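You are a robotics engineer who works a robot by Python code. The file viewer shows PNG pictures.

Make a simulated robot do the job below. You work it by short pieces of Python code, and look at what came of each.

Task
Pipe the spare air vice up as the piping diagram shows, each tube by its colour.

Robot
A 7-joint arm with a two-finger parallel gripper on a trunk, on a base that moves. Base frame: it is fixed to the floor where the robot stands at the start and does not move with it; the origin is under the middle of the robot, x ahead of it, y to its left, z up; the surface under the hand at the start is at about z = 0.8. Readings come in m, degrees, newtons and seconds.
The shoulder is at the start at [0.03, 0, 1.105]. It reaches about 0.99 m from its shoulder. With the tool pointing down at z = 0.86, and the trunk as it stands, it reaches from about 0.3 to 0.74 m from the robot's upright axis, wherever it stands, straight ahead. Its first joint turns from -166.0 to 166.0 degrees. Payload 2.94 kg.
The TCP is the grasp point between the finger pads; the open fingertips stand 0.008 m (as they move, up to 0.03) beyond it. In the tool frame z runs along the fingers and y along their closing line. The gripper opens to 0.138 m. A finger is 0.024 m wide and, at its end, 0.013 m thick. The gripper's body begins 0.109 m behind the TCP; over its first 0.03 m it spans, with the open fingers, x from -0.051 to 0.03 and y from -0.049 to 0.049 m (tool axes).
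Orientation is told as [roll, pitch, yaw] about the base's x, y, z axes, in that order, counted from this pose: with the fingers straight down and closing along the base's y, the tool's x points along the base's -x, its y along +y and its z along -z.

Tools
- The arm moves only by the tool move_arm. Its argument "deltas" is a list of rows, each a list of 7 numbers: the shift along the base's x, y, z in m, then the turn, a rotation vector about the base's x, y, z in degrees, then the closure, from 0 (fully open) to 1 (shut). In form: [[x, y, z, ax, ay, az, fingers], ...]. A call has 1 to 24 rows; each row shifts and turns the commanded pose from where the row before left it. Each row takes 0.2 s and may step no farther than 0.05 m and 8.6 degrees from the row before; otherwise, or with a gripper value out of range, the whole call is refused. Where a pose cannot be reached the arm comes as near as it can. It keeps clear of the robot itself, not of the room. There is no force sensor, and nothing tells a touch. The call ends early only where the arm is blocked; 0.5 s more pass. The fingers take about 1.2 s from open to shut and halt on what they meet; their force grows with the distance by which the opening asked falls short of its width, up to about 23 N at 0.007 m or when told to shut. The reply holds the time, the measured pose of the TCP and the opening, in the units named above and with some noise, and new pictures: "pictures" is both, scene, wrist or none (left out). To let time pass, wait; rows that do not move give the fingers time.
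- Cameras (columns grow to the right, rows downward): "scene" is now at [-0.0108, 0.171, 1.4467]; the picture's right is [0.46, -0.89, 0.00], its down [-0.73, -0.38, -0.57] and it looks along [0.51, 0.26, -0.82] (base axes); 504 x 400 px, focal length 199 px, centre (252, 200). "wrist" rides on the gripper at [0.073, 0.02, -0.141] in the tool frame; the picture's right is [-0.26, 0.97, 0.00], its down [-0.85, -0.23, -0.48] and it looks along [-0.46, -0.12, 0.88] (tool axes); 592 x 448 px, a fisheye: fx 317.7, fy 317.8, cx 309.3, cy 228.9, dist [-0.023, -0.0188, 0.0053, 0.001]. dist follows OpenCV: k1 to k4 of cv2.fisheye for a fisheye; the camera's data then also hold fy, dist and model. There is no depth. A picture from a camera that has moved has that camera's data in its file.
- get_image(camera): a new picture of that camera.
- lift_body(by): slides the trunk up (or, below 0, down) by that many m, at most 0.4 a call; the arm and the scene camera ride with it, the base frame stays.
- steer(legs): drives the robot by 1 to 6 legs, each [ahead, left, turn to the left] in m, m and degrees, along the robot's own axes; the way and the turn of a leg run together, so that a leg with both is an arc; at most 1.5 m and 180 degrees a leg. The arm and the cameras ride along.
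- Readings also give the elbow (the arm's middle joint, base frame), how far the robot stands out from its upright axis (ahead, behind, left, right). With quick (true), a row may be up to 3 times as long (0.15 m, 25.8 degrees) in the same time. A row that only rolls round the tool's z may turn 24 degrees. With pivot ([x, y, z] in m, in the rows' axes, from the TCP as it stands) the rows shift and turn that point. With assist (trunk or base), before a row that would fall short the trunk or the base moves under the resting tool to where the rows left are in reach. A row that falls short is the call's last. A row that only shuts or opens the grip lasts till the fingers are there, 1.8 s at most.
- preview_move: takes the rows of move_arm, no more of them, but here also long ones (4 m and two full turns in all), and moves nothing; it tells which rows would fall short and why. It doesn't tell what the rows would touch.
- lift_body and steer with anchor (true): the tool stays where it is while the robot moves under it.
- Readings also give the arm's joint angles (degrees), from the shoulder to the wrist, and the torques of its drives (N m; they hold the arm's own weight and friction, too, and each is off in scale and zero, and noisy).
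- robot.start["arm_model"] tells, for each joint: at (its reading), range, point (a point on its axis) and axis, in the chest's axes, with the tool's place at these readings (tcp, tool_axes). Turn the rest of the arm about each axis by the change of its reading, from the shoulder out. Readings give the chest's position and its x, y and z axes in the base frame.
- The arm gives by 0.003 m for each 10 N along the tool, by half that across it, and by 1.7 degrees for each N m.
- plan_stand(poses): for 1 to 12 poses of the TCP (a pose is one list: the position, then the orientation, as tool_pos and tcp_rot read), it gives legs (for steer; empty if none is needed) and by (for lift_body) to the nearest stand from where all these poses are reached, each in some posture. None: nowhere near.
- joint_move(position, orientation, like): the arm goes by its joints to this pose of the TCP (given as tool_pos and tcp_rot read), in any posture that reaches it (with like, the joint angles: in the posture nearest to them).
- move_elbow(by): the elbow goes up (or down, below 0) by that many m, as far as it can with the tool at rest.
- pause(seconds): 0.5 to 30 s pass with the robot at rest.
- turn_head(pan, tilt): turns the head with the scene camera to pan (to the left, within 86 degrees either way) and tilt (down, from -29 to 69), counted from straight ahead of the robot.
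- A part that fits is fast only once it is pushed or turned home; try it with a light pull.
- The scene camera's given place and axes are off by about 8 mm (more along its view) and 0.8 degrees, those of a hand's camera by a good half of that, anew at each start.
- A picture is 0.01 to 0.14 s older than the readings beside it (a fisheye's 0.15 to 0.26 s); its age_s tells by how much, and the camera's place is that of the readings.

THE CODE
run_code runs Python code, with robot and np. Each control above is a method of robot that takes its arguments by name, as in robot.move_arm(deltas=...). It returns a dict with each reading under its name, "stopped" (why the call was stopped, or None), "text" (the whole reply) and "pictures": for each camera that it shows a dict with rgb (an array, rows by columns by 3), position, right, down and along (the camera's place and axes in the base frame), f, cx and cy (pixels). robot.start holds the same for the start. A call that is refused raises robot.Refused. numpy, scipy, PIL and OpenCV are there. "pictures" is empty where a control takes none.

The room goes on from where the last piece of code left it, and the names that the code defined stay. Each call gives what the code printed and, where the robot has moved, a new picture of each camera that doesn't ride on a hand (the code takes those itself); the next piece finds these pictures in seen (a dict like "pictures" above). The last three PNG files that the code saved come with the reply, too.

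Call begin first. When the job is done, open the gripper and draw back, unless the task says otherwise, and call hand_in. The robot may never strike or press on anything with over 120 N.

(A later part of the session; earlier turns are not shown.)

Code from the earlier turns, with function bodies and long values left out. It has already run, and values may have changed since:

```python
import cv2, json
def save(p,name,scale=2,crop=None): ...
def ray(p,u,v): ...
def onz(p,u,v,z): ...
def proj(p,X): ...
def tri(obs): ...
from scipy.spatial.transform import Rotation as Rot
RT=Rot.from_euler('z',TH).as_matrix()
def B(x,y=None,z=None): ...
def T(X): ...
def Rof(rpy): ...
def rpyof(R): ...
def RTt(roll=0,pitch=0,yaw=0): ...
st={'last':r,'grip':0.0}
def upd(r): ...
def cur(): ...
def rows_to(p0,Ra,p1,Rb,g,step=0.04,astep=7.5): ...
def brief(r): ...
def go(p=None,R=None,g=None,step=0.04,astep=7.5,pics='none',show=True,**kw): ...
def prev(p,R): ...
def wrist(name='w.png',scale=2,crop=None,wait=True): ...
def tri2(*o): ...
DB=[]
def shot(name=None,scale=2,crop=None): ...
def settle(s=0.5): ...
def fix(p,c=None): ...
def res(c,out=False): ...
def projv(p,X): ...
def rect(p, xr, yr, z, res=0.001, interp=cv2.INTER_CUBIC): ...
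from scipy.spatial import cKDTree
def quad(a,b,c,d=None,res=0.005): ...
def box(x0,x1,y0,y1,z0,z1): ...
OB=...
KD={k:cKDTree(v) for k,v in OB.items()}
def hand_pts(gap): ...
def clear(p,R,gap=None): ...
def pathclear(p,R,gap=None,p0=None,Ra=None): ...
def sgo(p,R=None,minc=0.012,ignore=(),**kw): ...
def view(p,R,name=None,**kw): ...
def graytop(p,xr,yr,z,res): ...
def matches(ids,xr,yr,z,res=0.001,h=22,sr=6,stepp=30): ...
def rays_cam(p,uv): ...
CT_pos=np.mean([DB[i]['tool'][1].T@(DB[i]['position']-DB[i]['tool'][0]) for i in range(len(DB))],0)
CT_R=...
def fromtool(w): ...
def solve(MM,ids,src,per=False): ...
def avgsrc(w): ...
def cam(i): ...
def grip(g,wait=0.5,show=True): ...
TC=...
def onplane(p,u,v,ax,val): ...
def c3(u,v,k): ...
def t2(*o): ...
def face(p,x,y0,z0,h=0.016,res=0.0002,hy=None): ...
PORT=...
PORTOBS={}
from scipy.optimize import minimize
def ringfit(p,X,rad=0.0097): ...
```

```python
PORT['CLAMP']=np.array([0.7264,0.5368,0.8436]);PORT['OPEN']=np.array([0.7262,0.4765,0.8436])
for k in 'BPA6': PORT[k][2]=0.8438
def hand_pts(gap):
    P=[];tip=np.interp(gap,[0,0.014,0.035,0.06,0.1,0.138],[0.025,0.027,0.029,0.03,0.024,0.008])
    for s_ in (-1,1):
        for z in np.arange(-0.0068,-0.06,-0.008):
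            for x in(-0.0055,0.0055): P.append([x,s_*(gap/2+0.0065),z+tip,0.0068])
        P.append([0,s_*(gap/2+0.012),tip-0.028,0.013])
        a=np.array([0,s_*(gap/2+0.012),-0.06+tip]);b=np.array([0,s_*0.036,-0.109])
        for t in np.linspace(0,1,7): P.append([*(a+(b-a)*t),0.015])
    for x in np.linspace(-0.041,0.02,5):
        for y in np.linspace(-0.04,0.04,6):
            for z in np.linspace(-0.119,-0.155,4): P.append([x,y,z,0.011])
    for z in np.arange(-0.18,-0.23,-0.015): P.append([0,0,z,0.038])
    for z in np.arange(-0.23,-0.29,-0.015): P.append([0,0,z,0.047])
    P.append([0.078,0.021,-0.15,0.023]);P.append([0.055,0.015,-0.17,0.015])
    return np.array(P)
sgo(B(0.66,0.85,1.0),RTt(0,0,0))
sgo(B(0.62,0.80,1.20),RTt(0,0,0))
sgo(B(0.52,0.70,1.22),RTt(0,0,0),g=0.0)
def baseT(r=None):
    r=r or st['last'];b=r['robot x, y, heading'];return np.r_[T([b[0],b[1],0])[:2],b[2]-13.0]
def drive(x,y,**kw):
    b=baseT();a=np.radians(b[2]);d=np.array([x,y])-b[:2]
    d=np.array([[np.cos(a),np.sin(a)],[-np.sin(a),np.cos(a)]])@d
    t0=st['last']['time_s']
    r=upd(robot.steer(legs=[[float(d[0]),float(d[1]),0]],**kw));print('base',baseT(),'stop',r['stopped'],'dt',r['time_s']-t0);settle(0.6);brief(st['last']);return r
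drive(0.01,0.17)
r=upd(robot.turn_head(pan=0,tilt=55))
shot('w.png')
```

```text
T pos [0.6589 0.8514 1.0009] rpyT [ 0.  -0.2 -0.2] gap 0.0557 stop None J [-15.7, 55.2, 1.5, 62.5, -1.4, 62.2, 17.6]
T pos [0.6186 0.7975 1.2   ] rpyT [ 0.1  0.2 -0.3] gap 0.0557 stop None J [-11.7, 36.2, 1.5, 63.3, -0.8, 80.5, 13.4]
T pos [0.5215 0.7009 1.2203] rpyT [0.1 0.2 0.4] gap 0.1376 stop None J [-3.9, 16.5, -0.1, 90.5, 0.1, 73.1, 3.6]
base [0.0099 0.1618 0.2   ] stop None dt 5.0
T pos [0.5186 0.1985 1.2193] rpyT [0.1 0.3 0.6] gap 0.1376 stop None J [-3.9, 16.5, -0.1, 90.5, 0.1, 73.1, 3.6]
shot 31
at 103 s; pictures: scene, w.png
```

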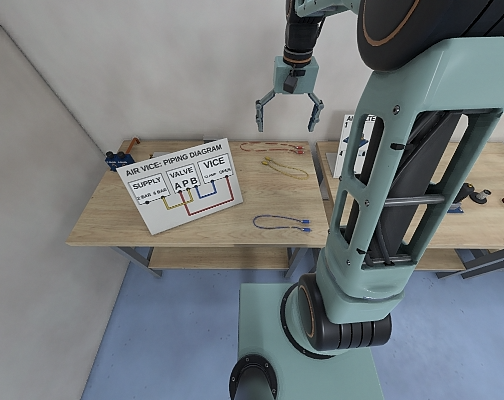

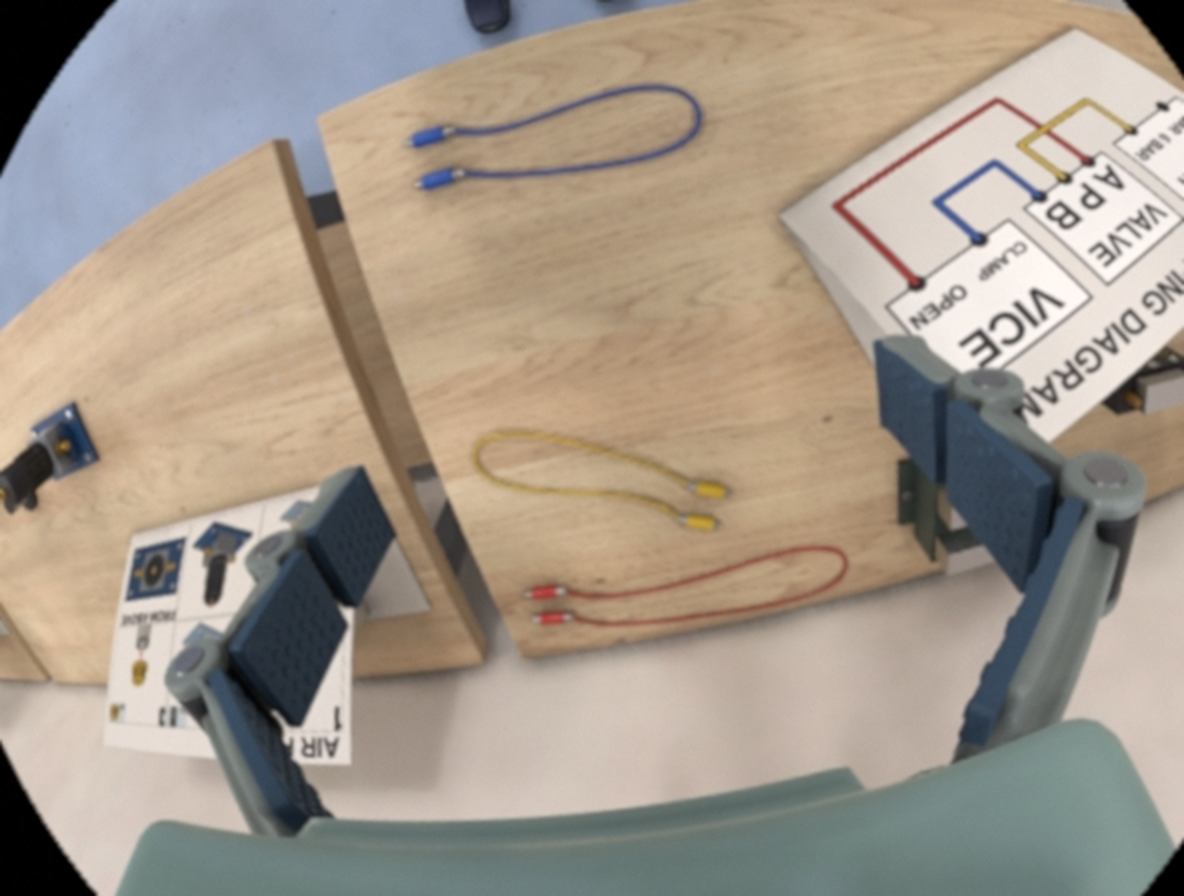

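```python
def top(i,xr,yr,z=0.803,res=0.0005,name='t.png',grid=0.05):
    p=cam(i);im,_=rect(p,xr,yr,z,res);im=im.copy()
    for x in np.arange(np.ceil(xr[0]/grid)*grid,xr[1],grid):
        r_=int(round((xr[1]-x)/res));cv2.line(im,(0,r_),(12,r_),(255,255,255),1);cv2.putText(im,f'{x:.2f}',(14,r_+4),0,0.45,(255,255,255),1)
        for y in np.arange(np.ceil(yr[0]/grid)*grid,yr[1],grid):
            c_=int(round((yr[1]-y)/res));cv2.drawMarker(im,(c_,r_),(0,255,255),cv2.MARKER_CROSS,5,1)
    for y in np.arange(np.ceil(yr[0]/grid)*grid,yr[1],grid):
        c_=int(round((yr[1]-y)/res));cv2.putText(im,f'{y:.2f}',(c_-16,14),0,0.45,(255,255,255),1)
    if name: save(im,name,1)
    return im
top(31,(0.3,1.0),(-0.15,0.5),res=0.0007)
S5=seen['scene']
print('nb FL',tri2((S5,660,484),(cam(31),276,141)),'nb BL',tri2((S5,634,284),(cam(31),487,652)))
print('nb sign TL',tri2((S5,690,230),(cam(31),351,765)))
OB['nb']=quad((0.33,-0.08,0.86),(0.98,-0.08,0.86),(0.33,-0.6,0.86),res=0.01);KD['nb']=cKDTree(OB['nb'])
grip(0.5)
view(B(0.47,0.08,0.92),RTt(0,0,-45))
view(B(0.41,0.07,0.90),RTt(0,0,-90),'a.png')
top(len(DB)-1,(0.35,0.47),(0.0,0.15),z=0.807,res=0.00015,name='b.png',grid=0.01)
```

```text
nb FL (array([ 0.3321, -0.0334,  0.8375]), [array([ 6.9, -2.3]), array([13.7, -8.1])]) nb BL (array([ 0.9148, -0.0589,  0.8428]), [array([ 0., -0.]), array([ 0., -0.])])
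nb sign TL (array([ 0.8043, -0.0984,  1.0798]), [array([ 0.6, -1.1]), array([ 0.8, -2.4])])
grip 0.5 gap 0.0693
{'table': 0.091, 'nb': 0.126, 'board': 0.231}
T pos [0.4699 0.0836 0.9179] rpyT [  0.   -0.1 -45.1] gap 0.0693 stop None J [4.1, 38.3, -8.1, 115.3, 11.0, 27.0, 25.1]
shot 32
{'table': 0.071, 'nb': 0.129, 'board': 0.236}
T pos [0.4128 0.0681 0.9022] rpyT [ -0.3   0.1 -89.9] gap 0.0693 stop None J [1.0, 37.6, -15.5, 125.2, 27.5, 20.7, 50.8]
shot 33
at 110 s; pictures: scene, t.png, a.png, b.png
```

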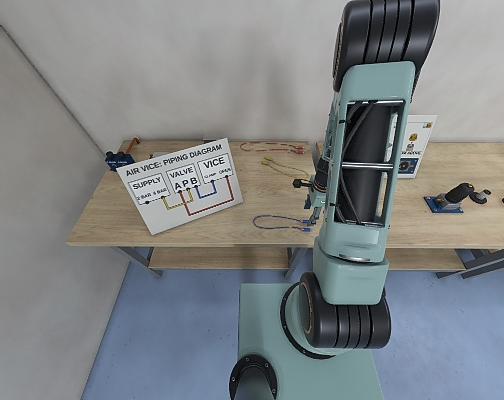

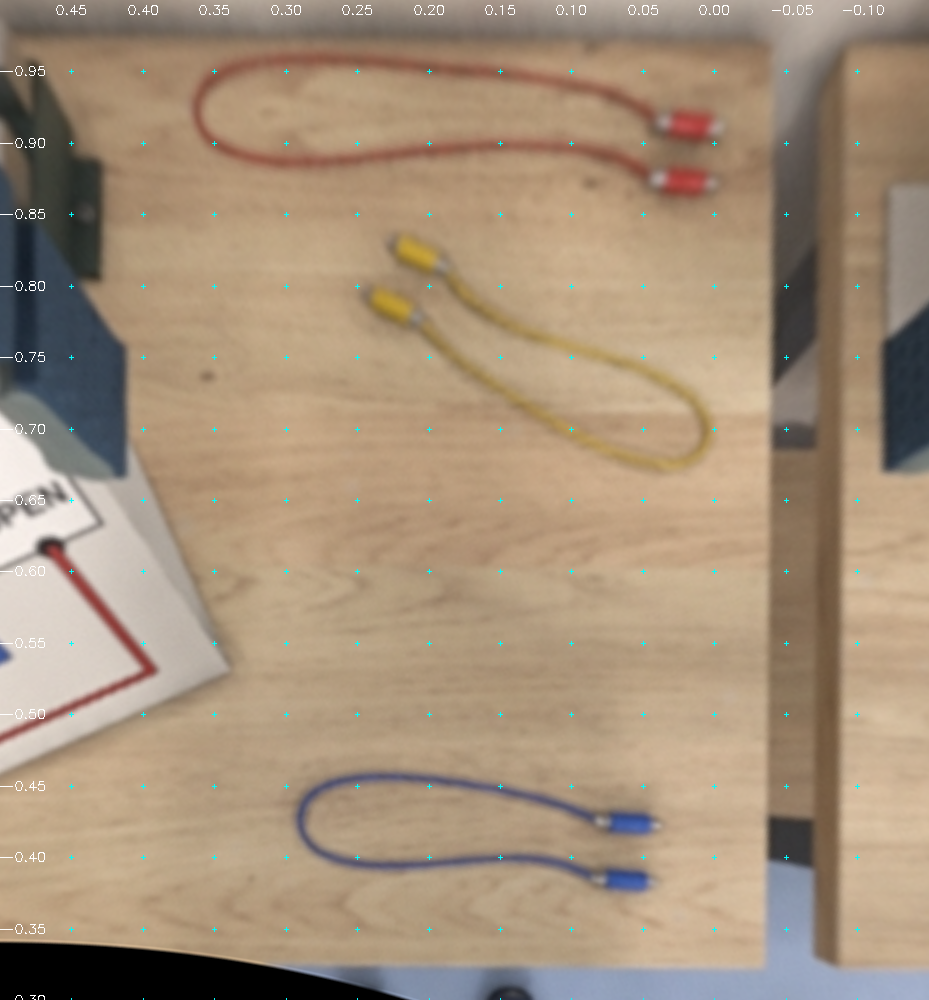

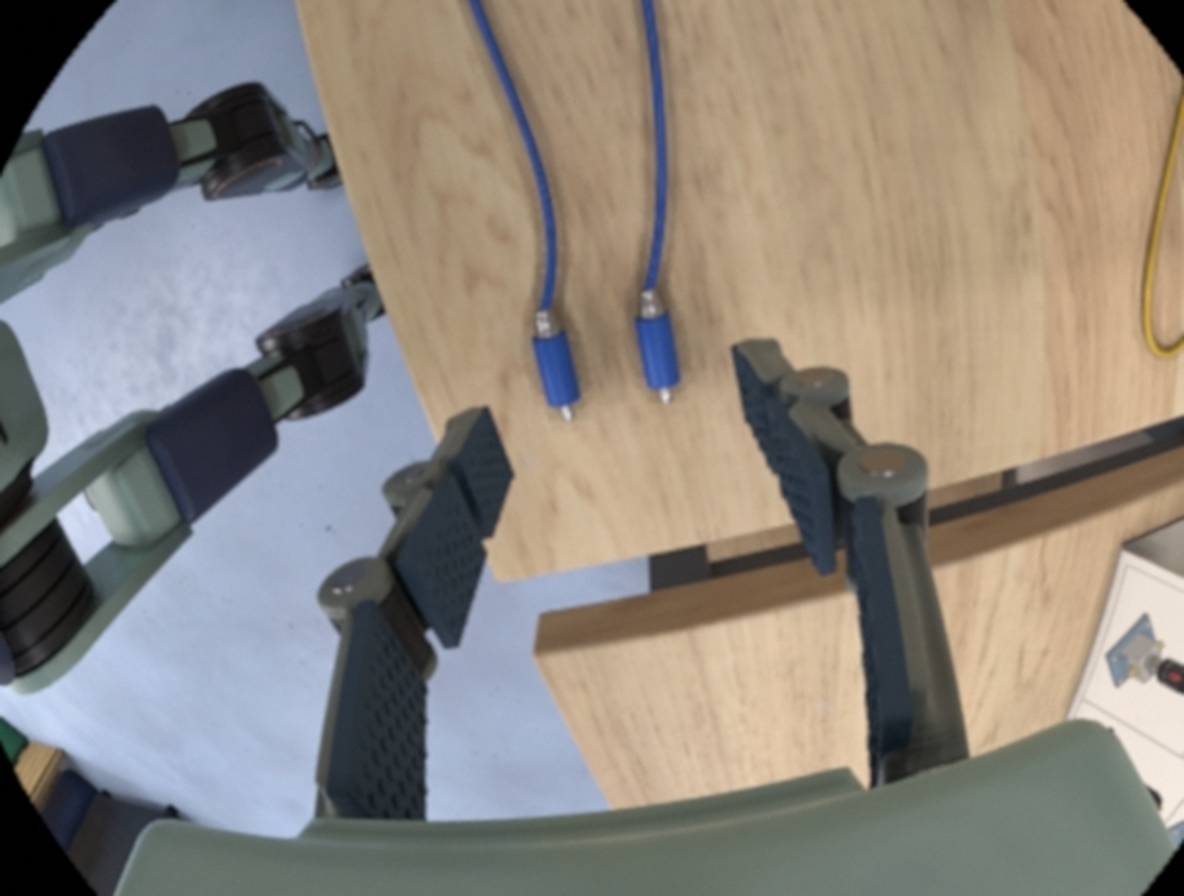

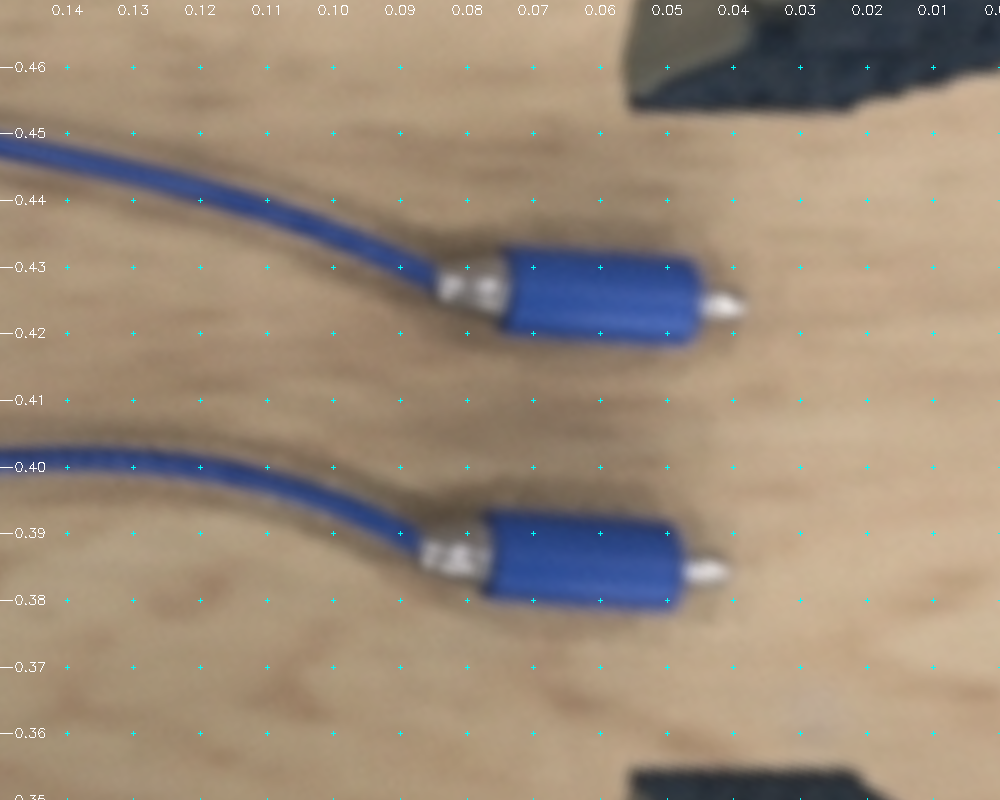

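```python
def cmask(im,col):
    f=im.astype(float)+1;R_,G_,B_=f[...,0],f[...,1],f[...,2]
    if col=='blue': return (B_>1.35*R_)&(B_>1.35*G_)&(B_>70)
    if col=='red': return (R_>1.75*G_)&(R_>70)
    if col=='yellow': return (B_<0.42*R_)&(G_>0.62*R_)&(R_>80)
def findplug(i,col,xy,hd,z=0.8065,name=None,h=0.04):
    res=0.0002;xr=(xy[0]-h,xy[0]+h);yr=(xy[1]-h,xy[1]+h)
    im,_=rect(cam(i),xr,yr,z,res);m=cmask(im,col).astype(np.uint8)
    m=cv2.morphologyEx(m,cv2.MORPH_CLOSE,np.ones((9,9)))
    m=cv2.morphologyEx(m,cv2.MORPH_OPEN,cv2.getStructuringElement(cv2.MORPH_ELLIPSE,(35,35)))
    n,lab,stt,cen=cv2.connectedComponentsWithStats(m)
    k=1+np.argmin(np.linalg.norm(cen[1:]-h/res,axis=1));rr,cc=np.nonzero(lab==k)
    P=np.stack([xr[1]-rr*res,yr[1]-cc*res],1);c=P.mean(0);w,v=np.linalg.eigh(np.cov(P.T));a=v[:,1]
    if a@[np.cos(np.radians(hd)),np.sin(np.radians(hd))]<0:a=-a
    hd2=np.degrees(np.arctan2(a[1],a[0]));hd2=hd+(hd2-hd+180)%360-180
    L,Wd=np.sqrt(12*w[1]),np.sqrt(12*w[0])
    print(f'plug c={c} hd={hd2:.1f} L={L:.4f} W={Wd:.4f}')
    if name:
        im=im.copy();px=lambda q:(int((yr[1]-q[1])/res),int((xr[1]-q[0])/res))
        cv2.drawContours(im,cv2.findContours((lab==k).astype(np.uint8),0,1)[0],-1,(255,255,255),1)
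        cv2.arrowedLine(im,px(c-a*0.024),px(c+a*0.022),(0,255,0),1,tipLength=.05);save(im,name,1.5)
    return c,hd2
def fine(p,R,tol=0.0006,atol=0.35,n=4,show=True):
    for _ in range(n):
        p0,Ra=cur();e=np.linalg.norm(p-p0);a=np.degrees(Rot.from_matrix(R@Ra.T).magnitude())
        if e<tol and a<atol: break
        go(p,R,show=False);settle(0.5)
    if show: print('err mm',np.round(T(cur()[0]-p)*1000,1),'deg',np.round(Rot.from_matrix(RT.T@cur()[1]@R.T@RT).as_rotvec(degrees=True),2))
def G(gap): return 1-gap/0.138
c,hd=findplug(32,'blue',(0.425,0.06),-90)
c,hd=findplug(33,'blue',(0.425,0.06),-90)
def grasp_pose(c,hd,z,back=0.003):
    a=np.array([np.cos(np.radians(hd)),np.sin(np.radians(hd))]);q=c-a*back
    return B(q[0],q[1],z),RTt(0,0,hd)
grip(G(0.032))
p,R=grasp_pose(c,hd,0.858);sgo(p,R);settle();fine(p,R)
shot('a.png');c,hd=findplug(-1,'blue',c,hd,name='b.png')
```

```text
plug c=[0.4255 0.0595] hd=-94.0 L=0.0276 W=0.0127
plug c=[0.4255 0.0593] hd=-93.8 L=0.0277 W=0.0127
grip 0.7681159420289856 gap 0.0318
T pos [0.4259 0.0619 0.8589] rpyT [  0.    0.1 -93.8] gap 0.0318 stop None J [4.3, 45.0, -12.1, 121.2, 31.4, 16.7, 50.8]
err mm [-0.7 -0.9  1.4] deg [0.03 0.5  0.09]
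shot 34
plug c=[0.4252 0.0588] hd=-94.5 L=0.0279 W=0.0128
at 116 s; pictures: scene, a.png, b.png
```

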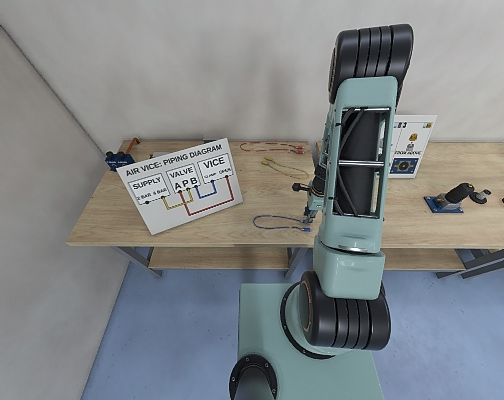

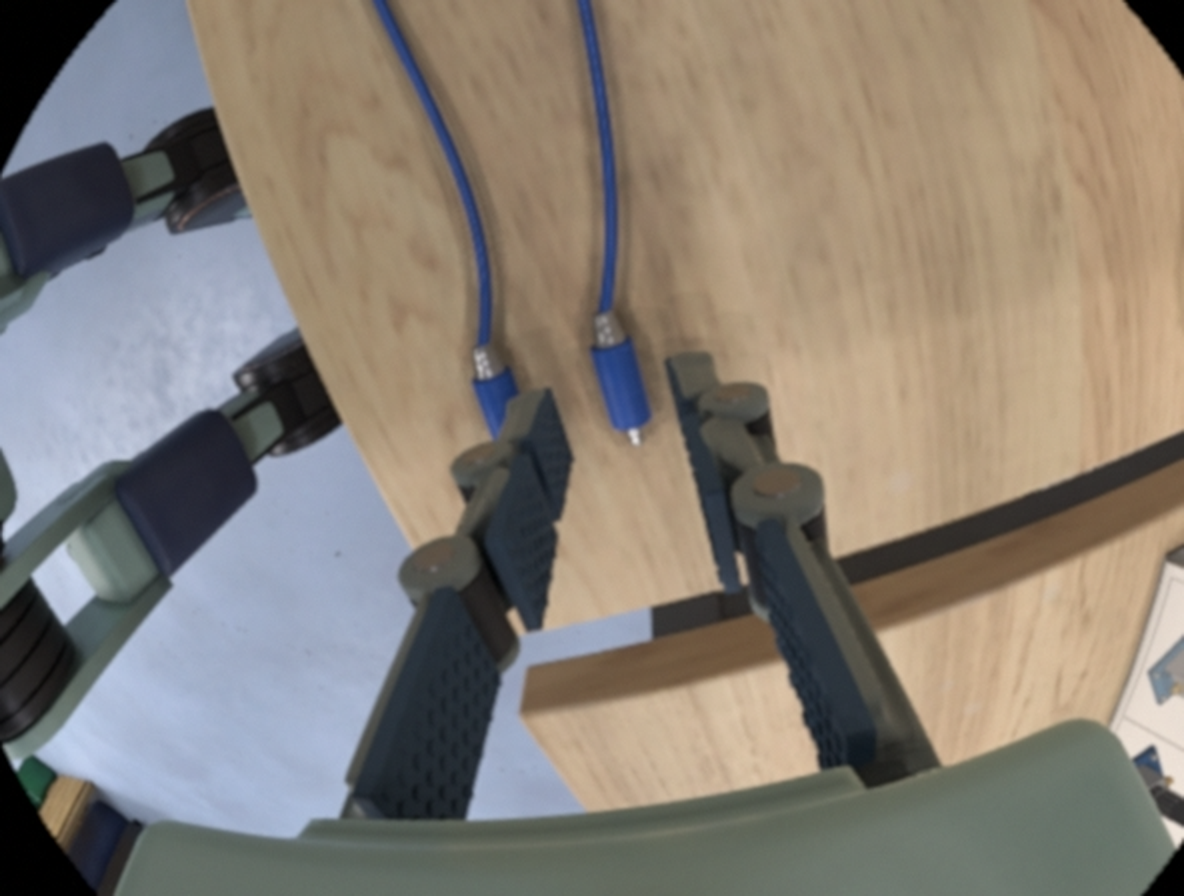

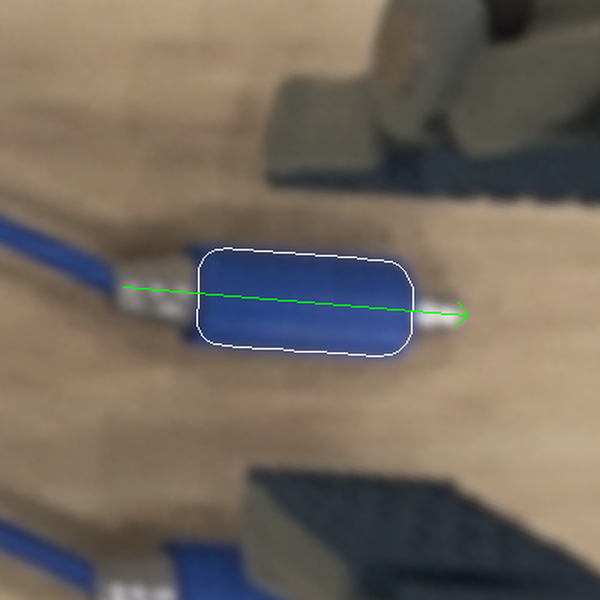

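```python
def rel(d=(0,0,0),rv=(0,0,0),n=1,wait=0.5,g=None):
    if g is not None: st['grip']=g
    d=B(d)/n;rv=B(rv)/n
    r=upd(robot.move_arm(deltas=[[*map(float,d),*map(float,rv),float(st['grip'])]]*n,pictures='none'))
    if r['stopped']: print('STOPPED',r['stopped'],r['text'])
    if wait: r=settle(wait)
    return r
import io,contextlib
def quiet(f,*a,**k):
    with contextlib.redirect_stdout(io.StringIO()): return f(*a,**k)
def pixc(w):
    m=cmask(cv2.resize(np.asarray(w['rgb'])[150:240,280:345],None,fx=6,fy=6,interpolation=cv2.INTER_CUBIC),'blue').astype(np.uint8)
    m=cv2.morphologyEx(m,cv2.MORPH_OPEN,cv2.getStructuringElement(cv2.MORPH_ELLIPSE,(61,61)));rr,cc=np.nonzero(m);return np.array([cc.mean(),rr.mean()])/6
for d in [(0,0,0),(0,0,0),(0.001,0,0),(0.001,0,0),(0.001,0,0),(-0.001,0,0),(-0.001,0,0),(-0.001,0,0),(0,0.001,0),(0,0.001,0),(0,-0.001,0),(0,-0.001,0),(0,0,0.003),(0,0,-0.003),(0,0,0)]:
    r=rel(d);w=quiet(shot);DB.pop()
    ct=T(w['position']-cur()[1]@CT_pos)
    print(d,'tool',np.round(T(cur()[0])*1000,1),np.round(rpyof(RT.T@cur()[1]),1),'cam',np.round(ct*1000,1),'px',np.round(pixc(w),2))
```

```text
(0, 0, 0) tool [425.   61.4 859.4] [ -0.5   0.  -93.7] cam [425.3  62.  860.4] px [30.97 43.13]
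(0, 0, 0) tool [425.   61.4 859.4] [ -0.5   0.  -93.7] cam [425.3  62.  860.4] px [30.96 43.14]
(0.001, 0, 0) tool [426.2  61.6 858.5] [ -0.5   0.  -93.7] cam [425.2  62.  858.7] px [29.51 43.64]
(0.001, 0, 0) tool [428.2  61.9 859.9] [ -0.4   0.  -93.6] cam [428.2  62.2 860.4] px [27.08 44.29]
(0.001, 0, 0) tool [428.3  62.4 858.9] [ -0.4   0.  -93.6] cam [428.2  62.  859.2] px [25.64 44.8 ]
(-0.001, 0, 0) tool [427.5  61.7 857.9] [ -0.4   0.  -93.7] cam [427.2  61.  859.5] px [27.07 44.29]
(-0.001, 0, 0) tool [426.3  62.  859.5] [ -0.4   0.  -93.7] cam [426.1  60.5 859.2] px [28.55 43.91]
(-0.001, 0, 0) tool [424.7  62.3 859.8] [ -0.4   0.  -93.7] cam [424.8  60.8 859.5] px [30.92 43.17]
(0, 0.001, 0) tool [424.6  62.3 859.8] [ -0.4   0.  -93.7] cam [424.8  60.8 859.5] px [30.93 43.2 ]
(0, 0.001, 0) tool [425.2  64.  858.1] [ -0.4  -0.1 -93.8] cam [425.8  63.2 859.5] px [31.97 46.13]
(0, -0.001, 0) tool [424.3  61.2 858.6] [ -0.4   0.  -93.7] cam [425.6  63.3 859.3] px [31.44 44.55]
(0, -0.001, 0) tool [425.4  61.8 858.3] [ -0.3   0.  -93.7] cam [424.   61.1 859.4] px [30.89 43.19]
(0, 0, 0.003) tool [425.2  61.2 862.4] [ -0.5   0.  -93.8] cam [424.5  60.7 863.4] px [30.94 41.43]
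(0, 0, -0.003) tool [425.   62.4 858.9] [ -0.5   0.  -93.8] cam [424.9  61.3 860.5] px [30.85 43.24]
(0, 0, 0) tool [425.   62.4 858.9] [ -0.5   0.  -93.8] cam [424.9  61.3 860.5] px [30.9  43.21]
at 130 s; pictures: scene
```

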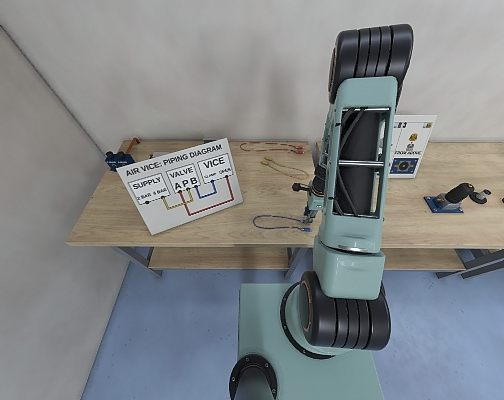

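```python
def meas():
    l=st['last']; return np.array(l['tool_pos']),Rof(l['tcp_rot'])
st['cmd']=(B(0.4250,0.0615,0.8593),meas()[1]);st['n']=8
def cur(): return st['cmd'][0].copy(),st['cmd'][1].copy()
def resync(): st['cmd']=meas();st['n']=1
def fold(pm=None,Rm=None):
    if pm is None: pm,Rm=meas()
    p,R=cur();rv=Rot.from_matrix(Rm@R.T).as_rotvec()
    if np.linalg.norm(pm-p)>0.004 or np.linalg.norm(rv)>0.025:
        print('!! off by',np.round(T(pm-p)*1000,1),np.round(np.degrees(T(rv)),1));return False
    st['n']=min(st['n']+1,8);k=1/st['n']
    st['cmd']=(p+(pm-p)*k,Rot.from_rotvec(rv*k).as_matrix()@R);return True
def send(rows,**kw):
    while rows:
        part=[[float(a) for a in w] for w in rows[:24]];rows=rows[24:]
        r=upd(robot.move_arm(deltas=part,pictures='none',**kw))
        p,R=cur()
        for w in part: p=p+np.array(w[:3]);R=Rot.from_rotvec(w[3:6],degrees=True).as_matrix()@R
        st['cmd']=(p,R)
        if r['stopped']:
            print('STOPPED',r['stopped'],r['text']);settle();resync();raise Exception('stopped')
    return r
def go(p=None,R=None,g=None,step=0.04,astep=7.5,show=True,contact=False,wait=0.5,**kw):
    p0,Ra=cur()
    p=p0 if p is None else np.asarray(p,float); R=Ra if R is None else R
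    if g is not None: st['grip']=g
    r=send(rows_to(p0,Ra,p,R,st['grip'],step,astep),**kw)
    if wait:
        r=settle(wait)
        if contact: print('lag mm',np.round(T(meas()[0]-cur()[0])*1000,1),'deg',np.round(T(Rot.from_matrix(meas()[1]@cur()[1].T).as_rotvec(degrees=True)),1),'tq',r['joint torques'])
        elif not fold(): print(r['text']);resync();raise Exception('off')
    if show: brief(r)
    return r
def rel(d=(0,0,0),rv=(0,0,0),**kw):
    p,R=cur();return go(p+B(d),Rot.from_rotvec(B(rv),degrees=True).as_matrix()@R,**kw)
def shot(name=None,scale=2,crop=None,contact=False):
    w=robot.get_image(camera='wrist')['pictures']['wrist']
    if name: save(w,name,scale,crop)
    Rc=np.array([w['right'],w['down'],w['along']]).T;U,_,V=np.linalg.svd(Rc);Rt=U@V@CT_R.T
    w['rawtool']=meas();w['camtool']=(w['position']-Rt@CT_pos,Rt)
    if not contact:
        fold(*w['camtool']);w['tool']=cur();w['best']=True
    else: w['tool']=meas()
    DB.append(w);print('shot',len(DB)-1);return w
def cam(i):
    w=DB[i] if isinstance(i,(int,np.integer)) else i
    return fix(fromtool(w) if w.get('best') else avgsrc(w))
def drive(x,y,**kw):
    b=baseT();a=np.radians(b[2]);d=np.array([x,y])-b[:2]
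    d=np.array([[np.cos(a),np.sin(a)],[-np.sin(a),np.cos(a)]])@d
    t0=st['last']['time_s']
    r=upd(robot.steer(legs=[[float(d[0]),float(d[1]),0]],**kw));print('base',baseT(),'stop',r['stopped'],'dt',r['time_s']-t0);settle(1.0);resync();brief(st['last']);return r
def lift(by,**kw):
    r=upd(robot.lift_body(by=by,**kw));settle(0.6);resync();brief(st['last']);print(r['chest position'],r['stopped'])
shot();c,hd=findplug(-1,'blue',c,hd)
p,R=grasp_pose(c,hd,0.8315);go(p,R,step=0.01)
shot('a.png',4,(220,120,400,300));findplug(-1,'blue',c,hd)
```

```text
shot 35
plug c=[0.4248 0.0588] hd=-94.5 L=0.0278 W=0.0127
T pos [0.4244 0.0613 0.8322] rpyT [  0.1   0.2 -94.2] gap 0.0318 stop None J [6.7, 49.0, -9.6, 119.8, 32.6, 13.6, 49.6]
shot 36
plug c=[0.4247 0.0601] hd=-94.2 L=0.0280 W=0.0126
at 132 s; pictures: scene, a.png
```

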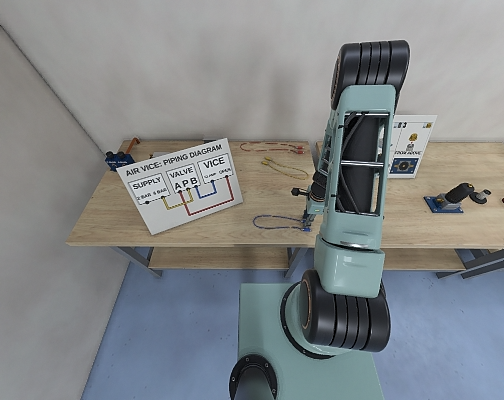

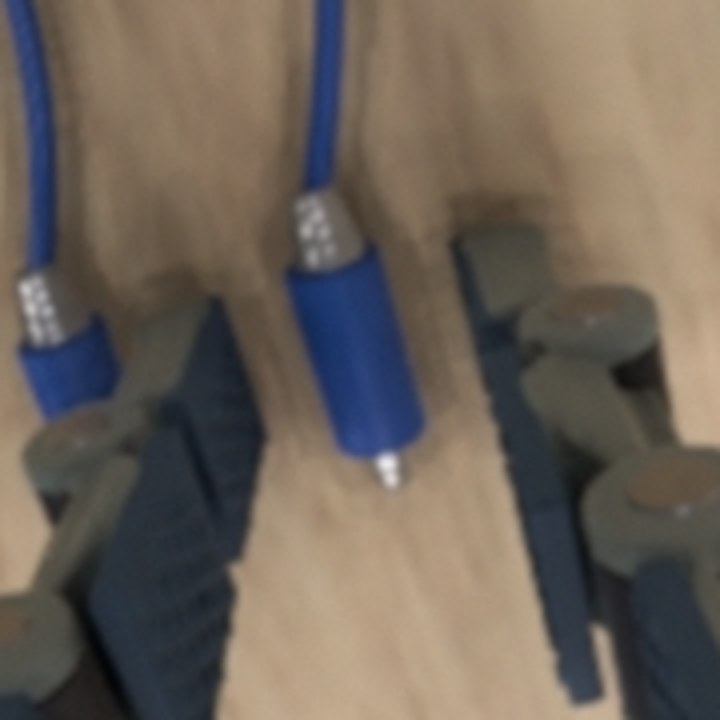

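```python
grip(G(0.021))
p,R=grasp_pose(np.array([0.4247,0.0598]),-94.3,0.8293,back=0.0035);go(p,R)
w0=shot();c,hd=findplug(-1,'blue',c,hd)
grip(1.0)
w1=shot(contact=True)
rel((0,0,0.03),step=0.01)
w2=shot()
def zoom(w,box=(255,140,365,270),s=5): return cv2.resize(np.asarray(w['rgb'])[box[1]:box[3],box[0]:box[2]],None,fx=s,fy=s,interpolation=cv2.INTER_CUBIC)
save(np.hstack([zoom(w) for w in (w0,w1,w2)]),'a.png',1)
```

```text
grip 0.8478260869565217 gap 0.0211
T pos [0.4255 0.0637 0.8302] rpyT [  0.1   0.2 -94.2] gap 0.0211 stop None J [6.7, 49.4, -9.3, 119.7, 32.8, 13.2, 49.6]
shot 37
plug c=[0.4247 0.0593] hd=-94.0 L=0.0281 W=0.0125
grip 1.0 gap 0.0134
shot 38
T pos [0.4251 0.0639 0.8591] rpyT [  0.1   0.2 -94.2] gap 0.0134 stop None J [4.1, 44.9, -12.2, 121.4, 31.8, 16.7, 51.0]
shot 39
at 137 s; pictures: scene, a.png
```

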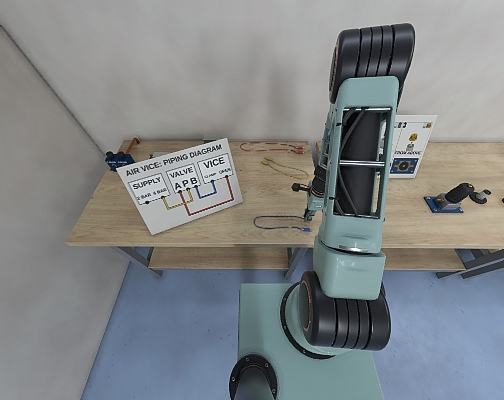

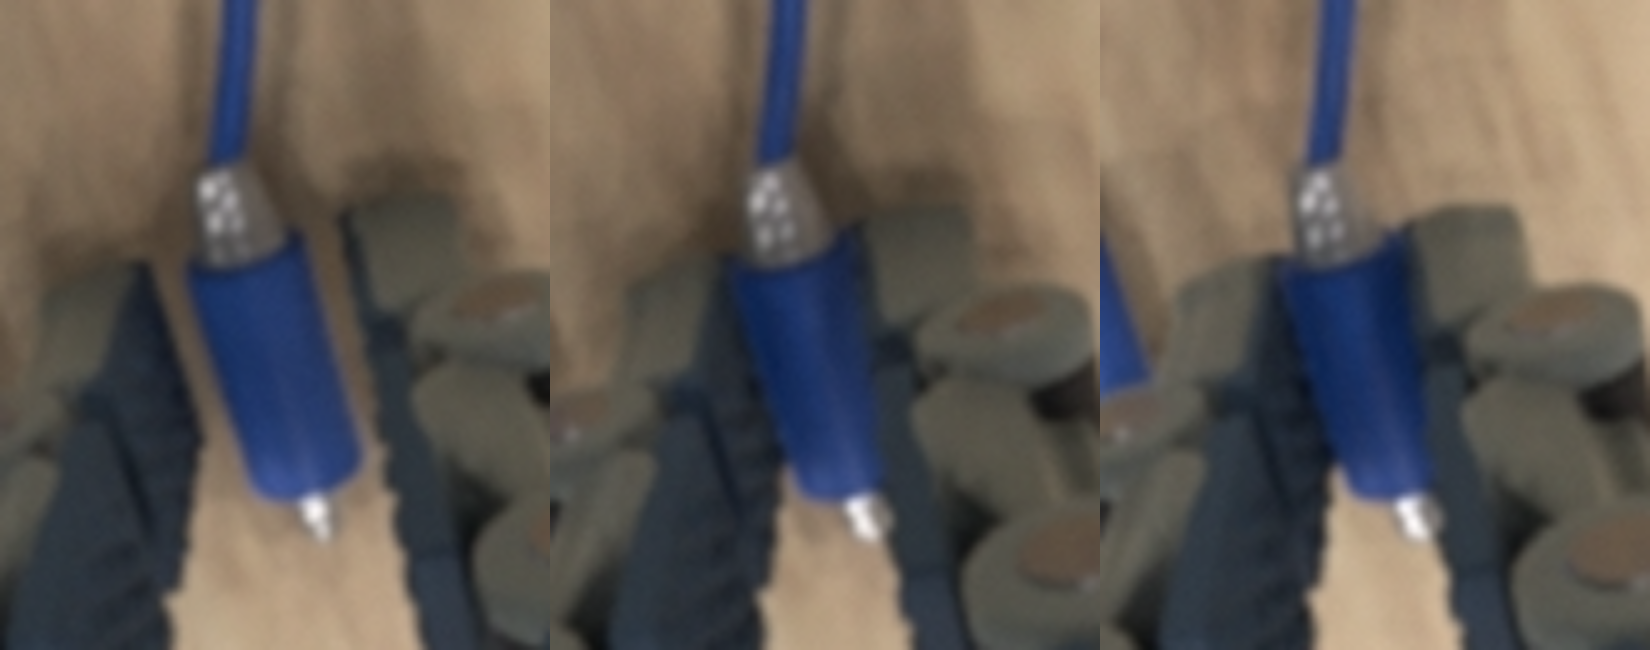

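```python
print('tip',onplane(TC,318.6,247.2,2,0.0228))
TIP=np.array([-0.0255,0,0.0228])
go(B(0.45,0.12,1.0),RTt(0,0,-70),step=0.025)
go(B(0.48,0.14,1.15),RTt(0,-10,-20),step=0.025)
r=upd(robot.turn_head(pan=-5,tilt=40));save(r['pictures']['scene'],'a.png',3,(150,50,400,330))
shot('b.png')
```

```text
tip [-0.0248 -0.0007  0.0228]
T pos [0.4516 0.12   0.9997] rpyT [  0.1  -0.1 -70.1] gap 0.0134 stop None J [-11.2, 26.4, -20.5, 120.1, 15.3, 35.8, 50.6]
T pos [0.4806 0.1404 1.1488] rpyT [  0.6 -10.3 -20.2] gap 0.0137 stop None J [-13.0, 7.8, -15.8, 115.7, -0.9, 46.9, 18.6]
shot 40
at 143 s; pictures: scene, a.png, b.png
```

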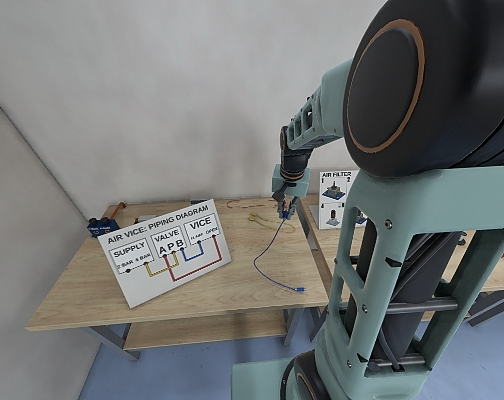

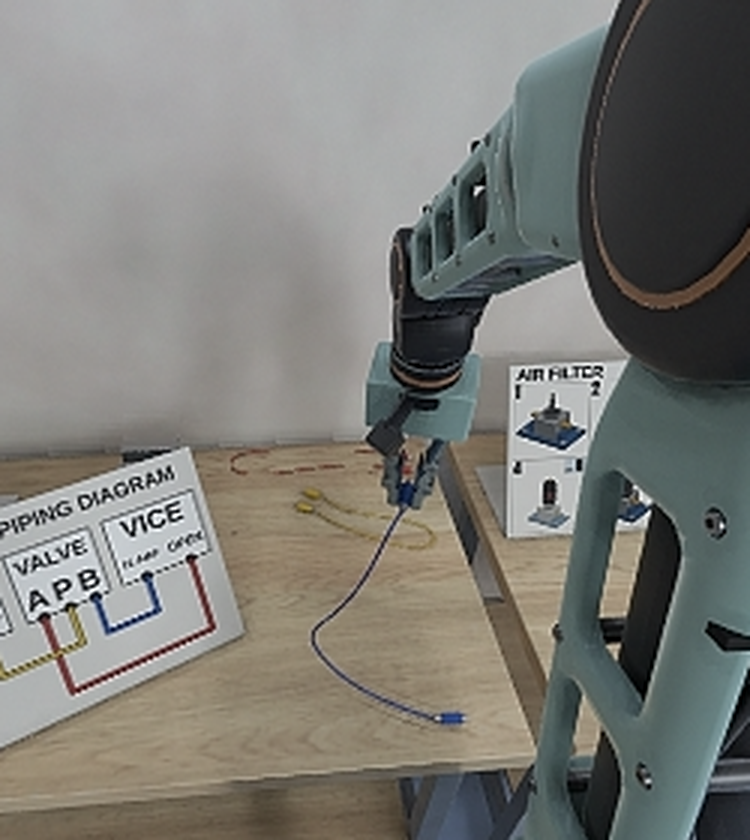

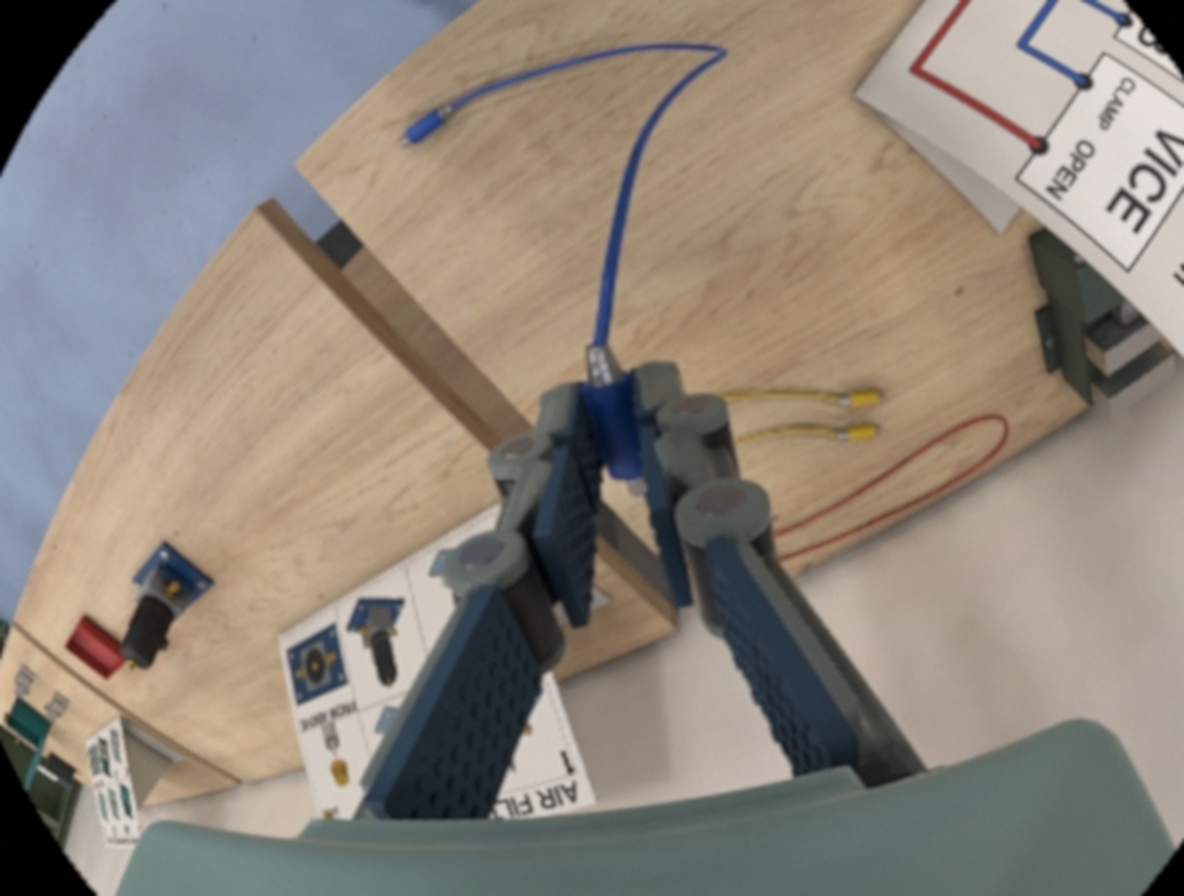

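```python
def prev(p,R):
    p0,Ra=cur()
    rv=Rot.from_matrix(R@Ra.T).as_rotvec(degrees=True)
    return robot.preview_move(deltas=[[float(a) for a in list(np.array(p)-p0)+list(rv)+[st['grip']]]])['text']
print(prev(B(0.55,0.15,1.62),RTt(0,-70,0)))
go(B(0.52,0.15,1.40),RTt(0,-40,0),step=0.025,wait=1.5)
r=upd(robot.turn_head(pan=-5,tilt=30));save(r['pictures']['scene'],'a.png',2)
shot('b.png')
```

```text
every row is in reach
T pos [0.5201 0.1501 1.4008] rpyT [  0.2 -40.3  -0.2] gap 0.0137 stop None J [-22.0, -14.1, -19.5, 104.8, -7.4, 48.3, 4.6]
shot 41
at 150 s; pictures: scene, a.png, b.png
```

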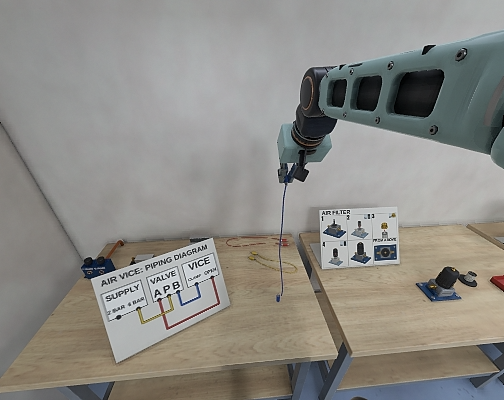

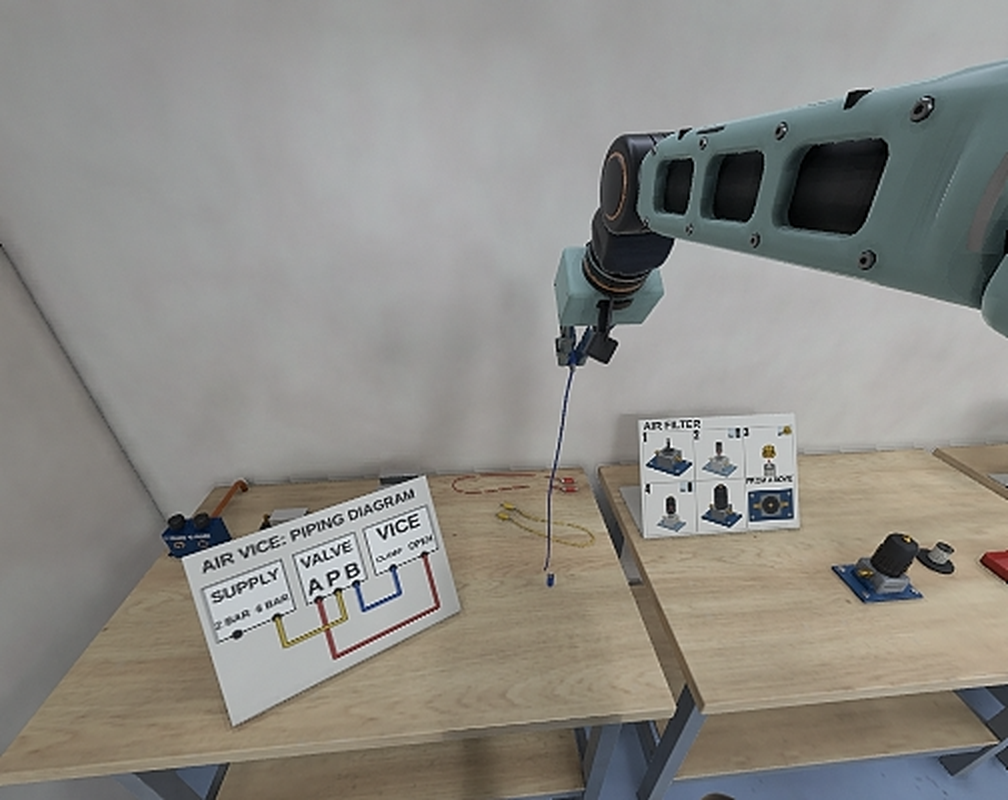

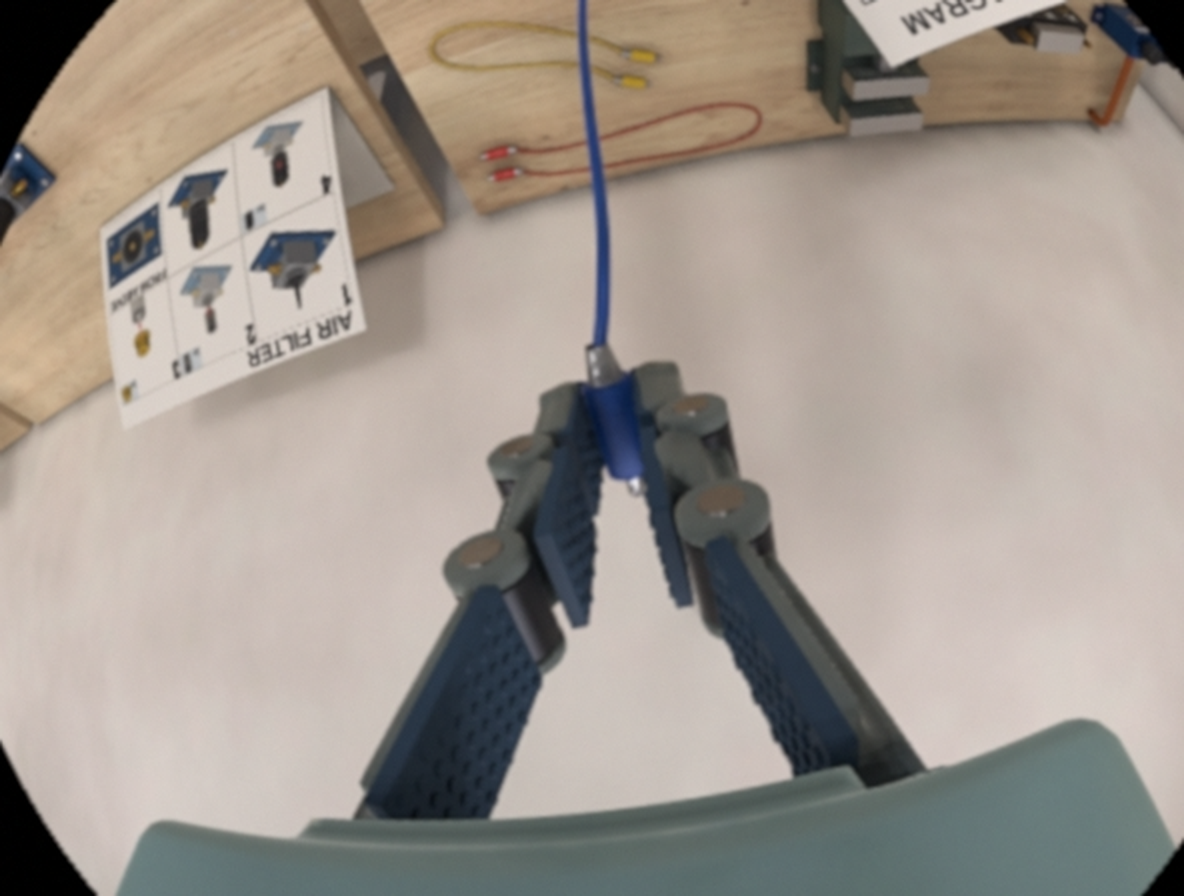

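```python
S=seen['scene']
def scene_on_x(S,u,v,x):
    o,d=ray(S,u,v);o=T(o);d=T(d);return o+d*(x-o[0])/d[0]
print(scene_on_x(S,278,300,0.51),scene_on_x(S,288,180,0.535))
go(B(0.60,0.17,1.67),RTt(0,-70,0),step=0.02,wait=2)
print(st['last']['stands out'],st['last']['elbow'])
r=drive(0.01,0.72)
r=upd(robot.turn_head(pan=0,tilt=30));save(r['pictures']['scene'],'a.png',2)
```

```text
[0.51   0.1453 0.8631] [0.535  0.1457 1.3759]
T pos [0.5988 0.1703 1.6702] rpyT [ -0.7 -70.1   0.6] gap 0.0137 stop None J [-20.9, -6.3, -16.6, 71.9, -7.4, 44.2, 5.0]
[0.618, 0.283, 0.283, 0.283] [0.0039, 0.1564, 1.5882]
base [0.0076 0.7211 1.5   ] stop None dt 5.399999999999977
T pos [0.5926 0.7411 1.6698] rpyT [ -0.6 -70.1   1.6] gap 0.0137 stop None J [-20.9, -6.3, -16.5, 71.9, -7.4, 44.2, 5.1]
at 166 s; pictures: scene, a.png
```

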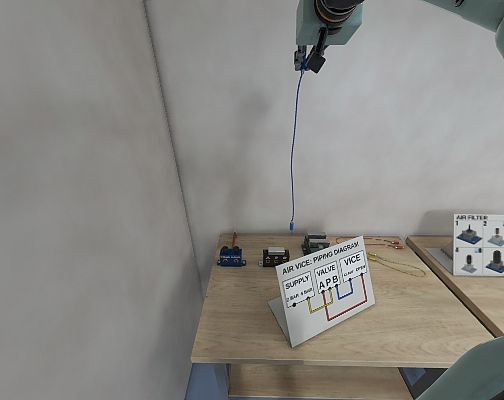

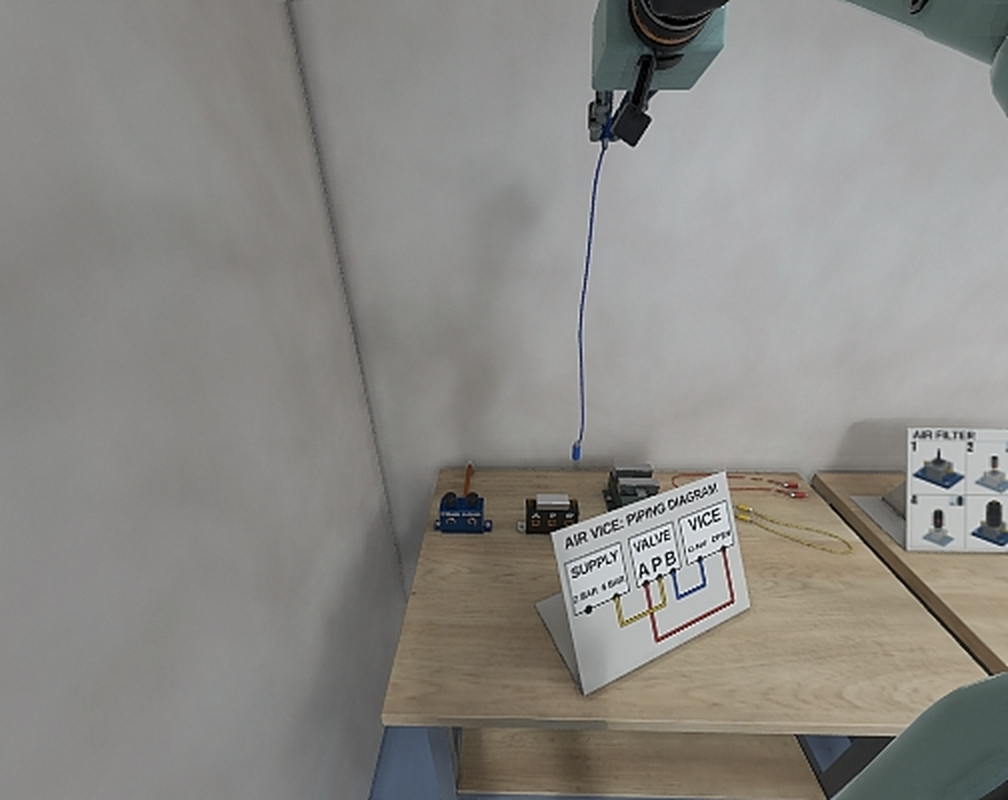

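```python
go(B(0.63,0.94,1.64),RTt(0,-65,0),step=0.015,wait=1)
go(B(0.635,0.95,1.37),RTt(0,-40,0),step=0.02,wait=2.5)
S=robot.get_image(camera='scene')['pictures']['scene'];save(S,'a.png',3,(130,100,400,380))
sgo(B(0.645,0.89,1.27),RTt(0,-28,0),step=0.012)
sgo(B(0.66,0.82,1.17),RTt(0,-15,0),step=0.015)
shot('b.png')
```

```text
T pos [0.631  0.9374 1.6416] rpyT [ -0.4 -65.2   0.4] gap 0.0137 stop None J [-32.0, 12.1, -2.3, 52.0, -32.7, 59.0, 32.8]
T pos [0.6339 0.9513 1.3703] rpyT [ -0.1 -39.7  -0. ] gap 0.0137 stop None J [-28.0, 15.7, -1.2, 77.3, -22.1, 52.9, 36.4]
T pos [0.6455 0.8881 1.2709] rpyT [ -0.1 -28.1   0.1] gap 0.0137 stop None J [-17.9, 20.8, -0.2, 81.4, -11.3, 51.6, 23.8]
T pos [0.6599 0.8199 1.1706] rpyT [  0.1 -15.1   0.1] gap 0.0137 stop None J [-7.8, 31.8, 1.2, 77.2, -3.8, 56.2, 11.7]
shot 42
at 186 s; pictures: scene, a.png, b.png
```

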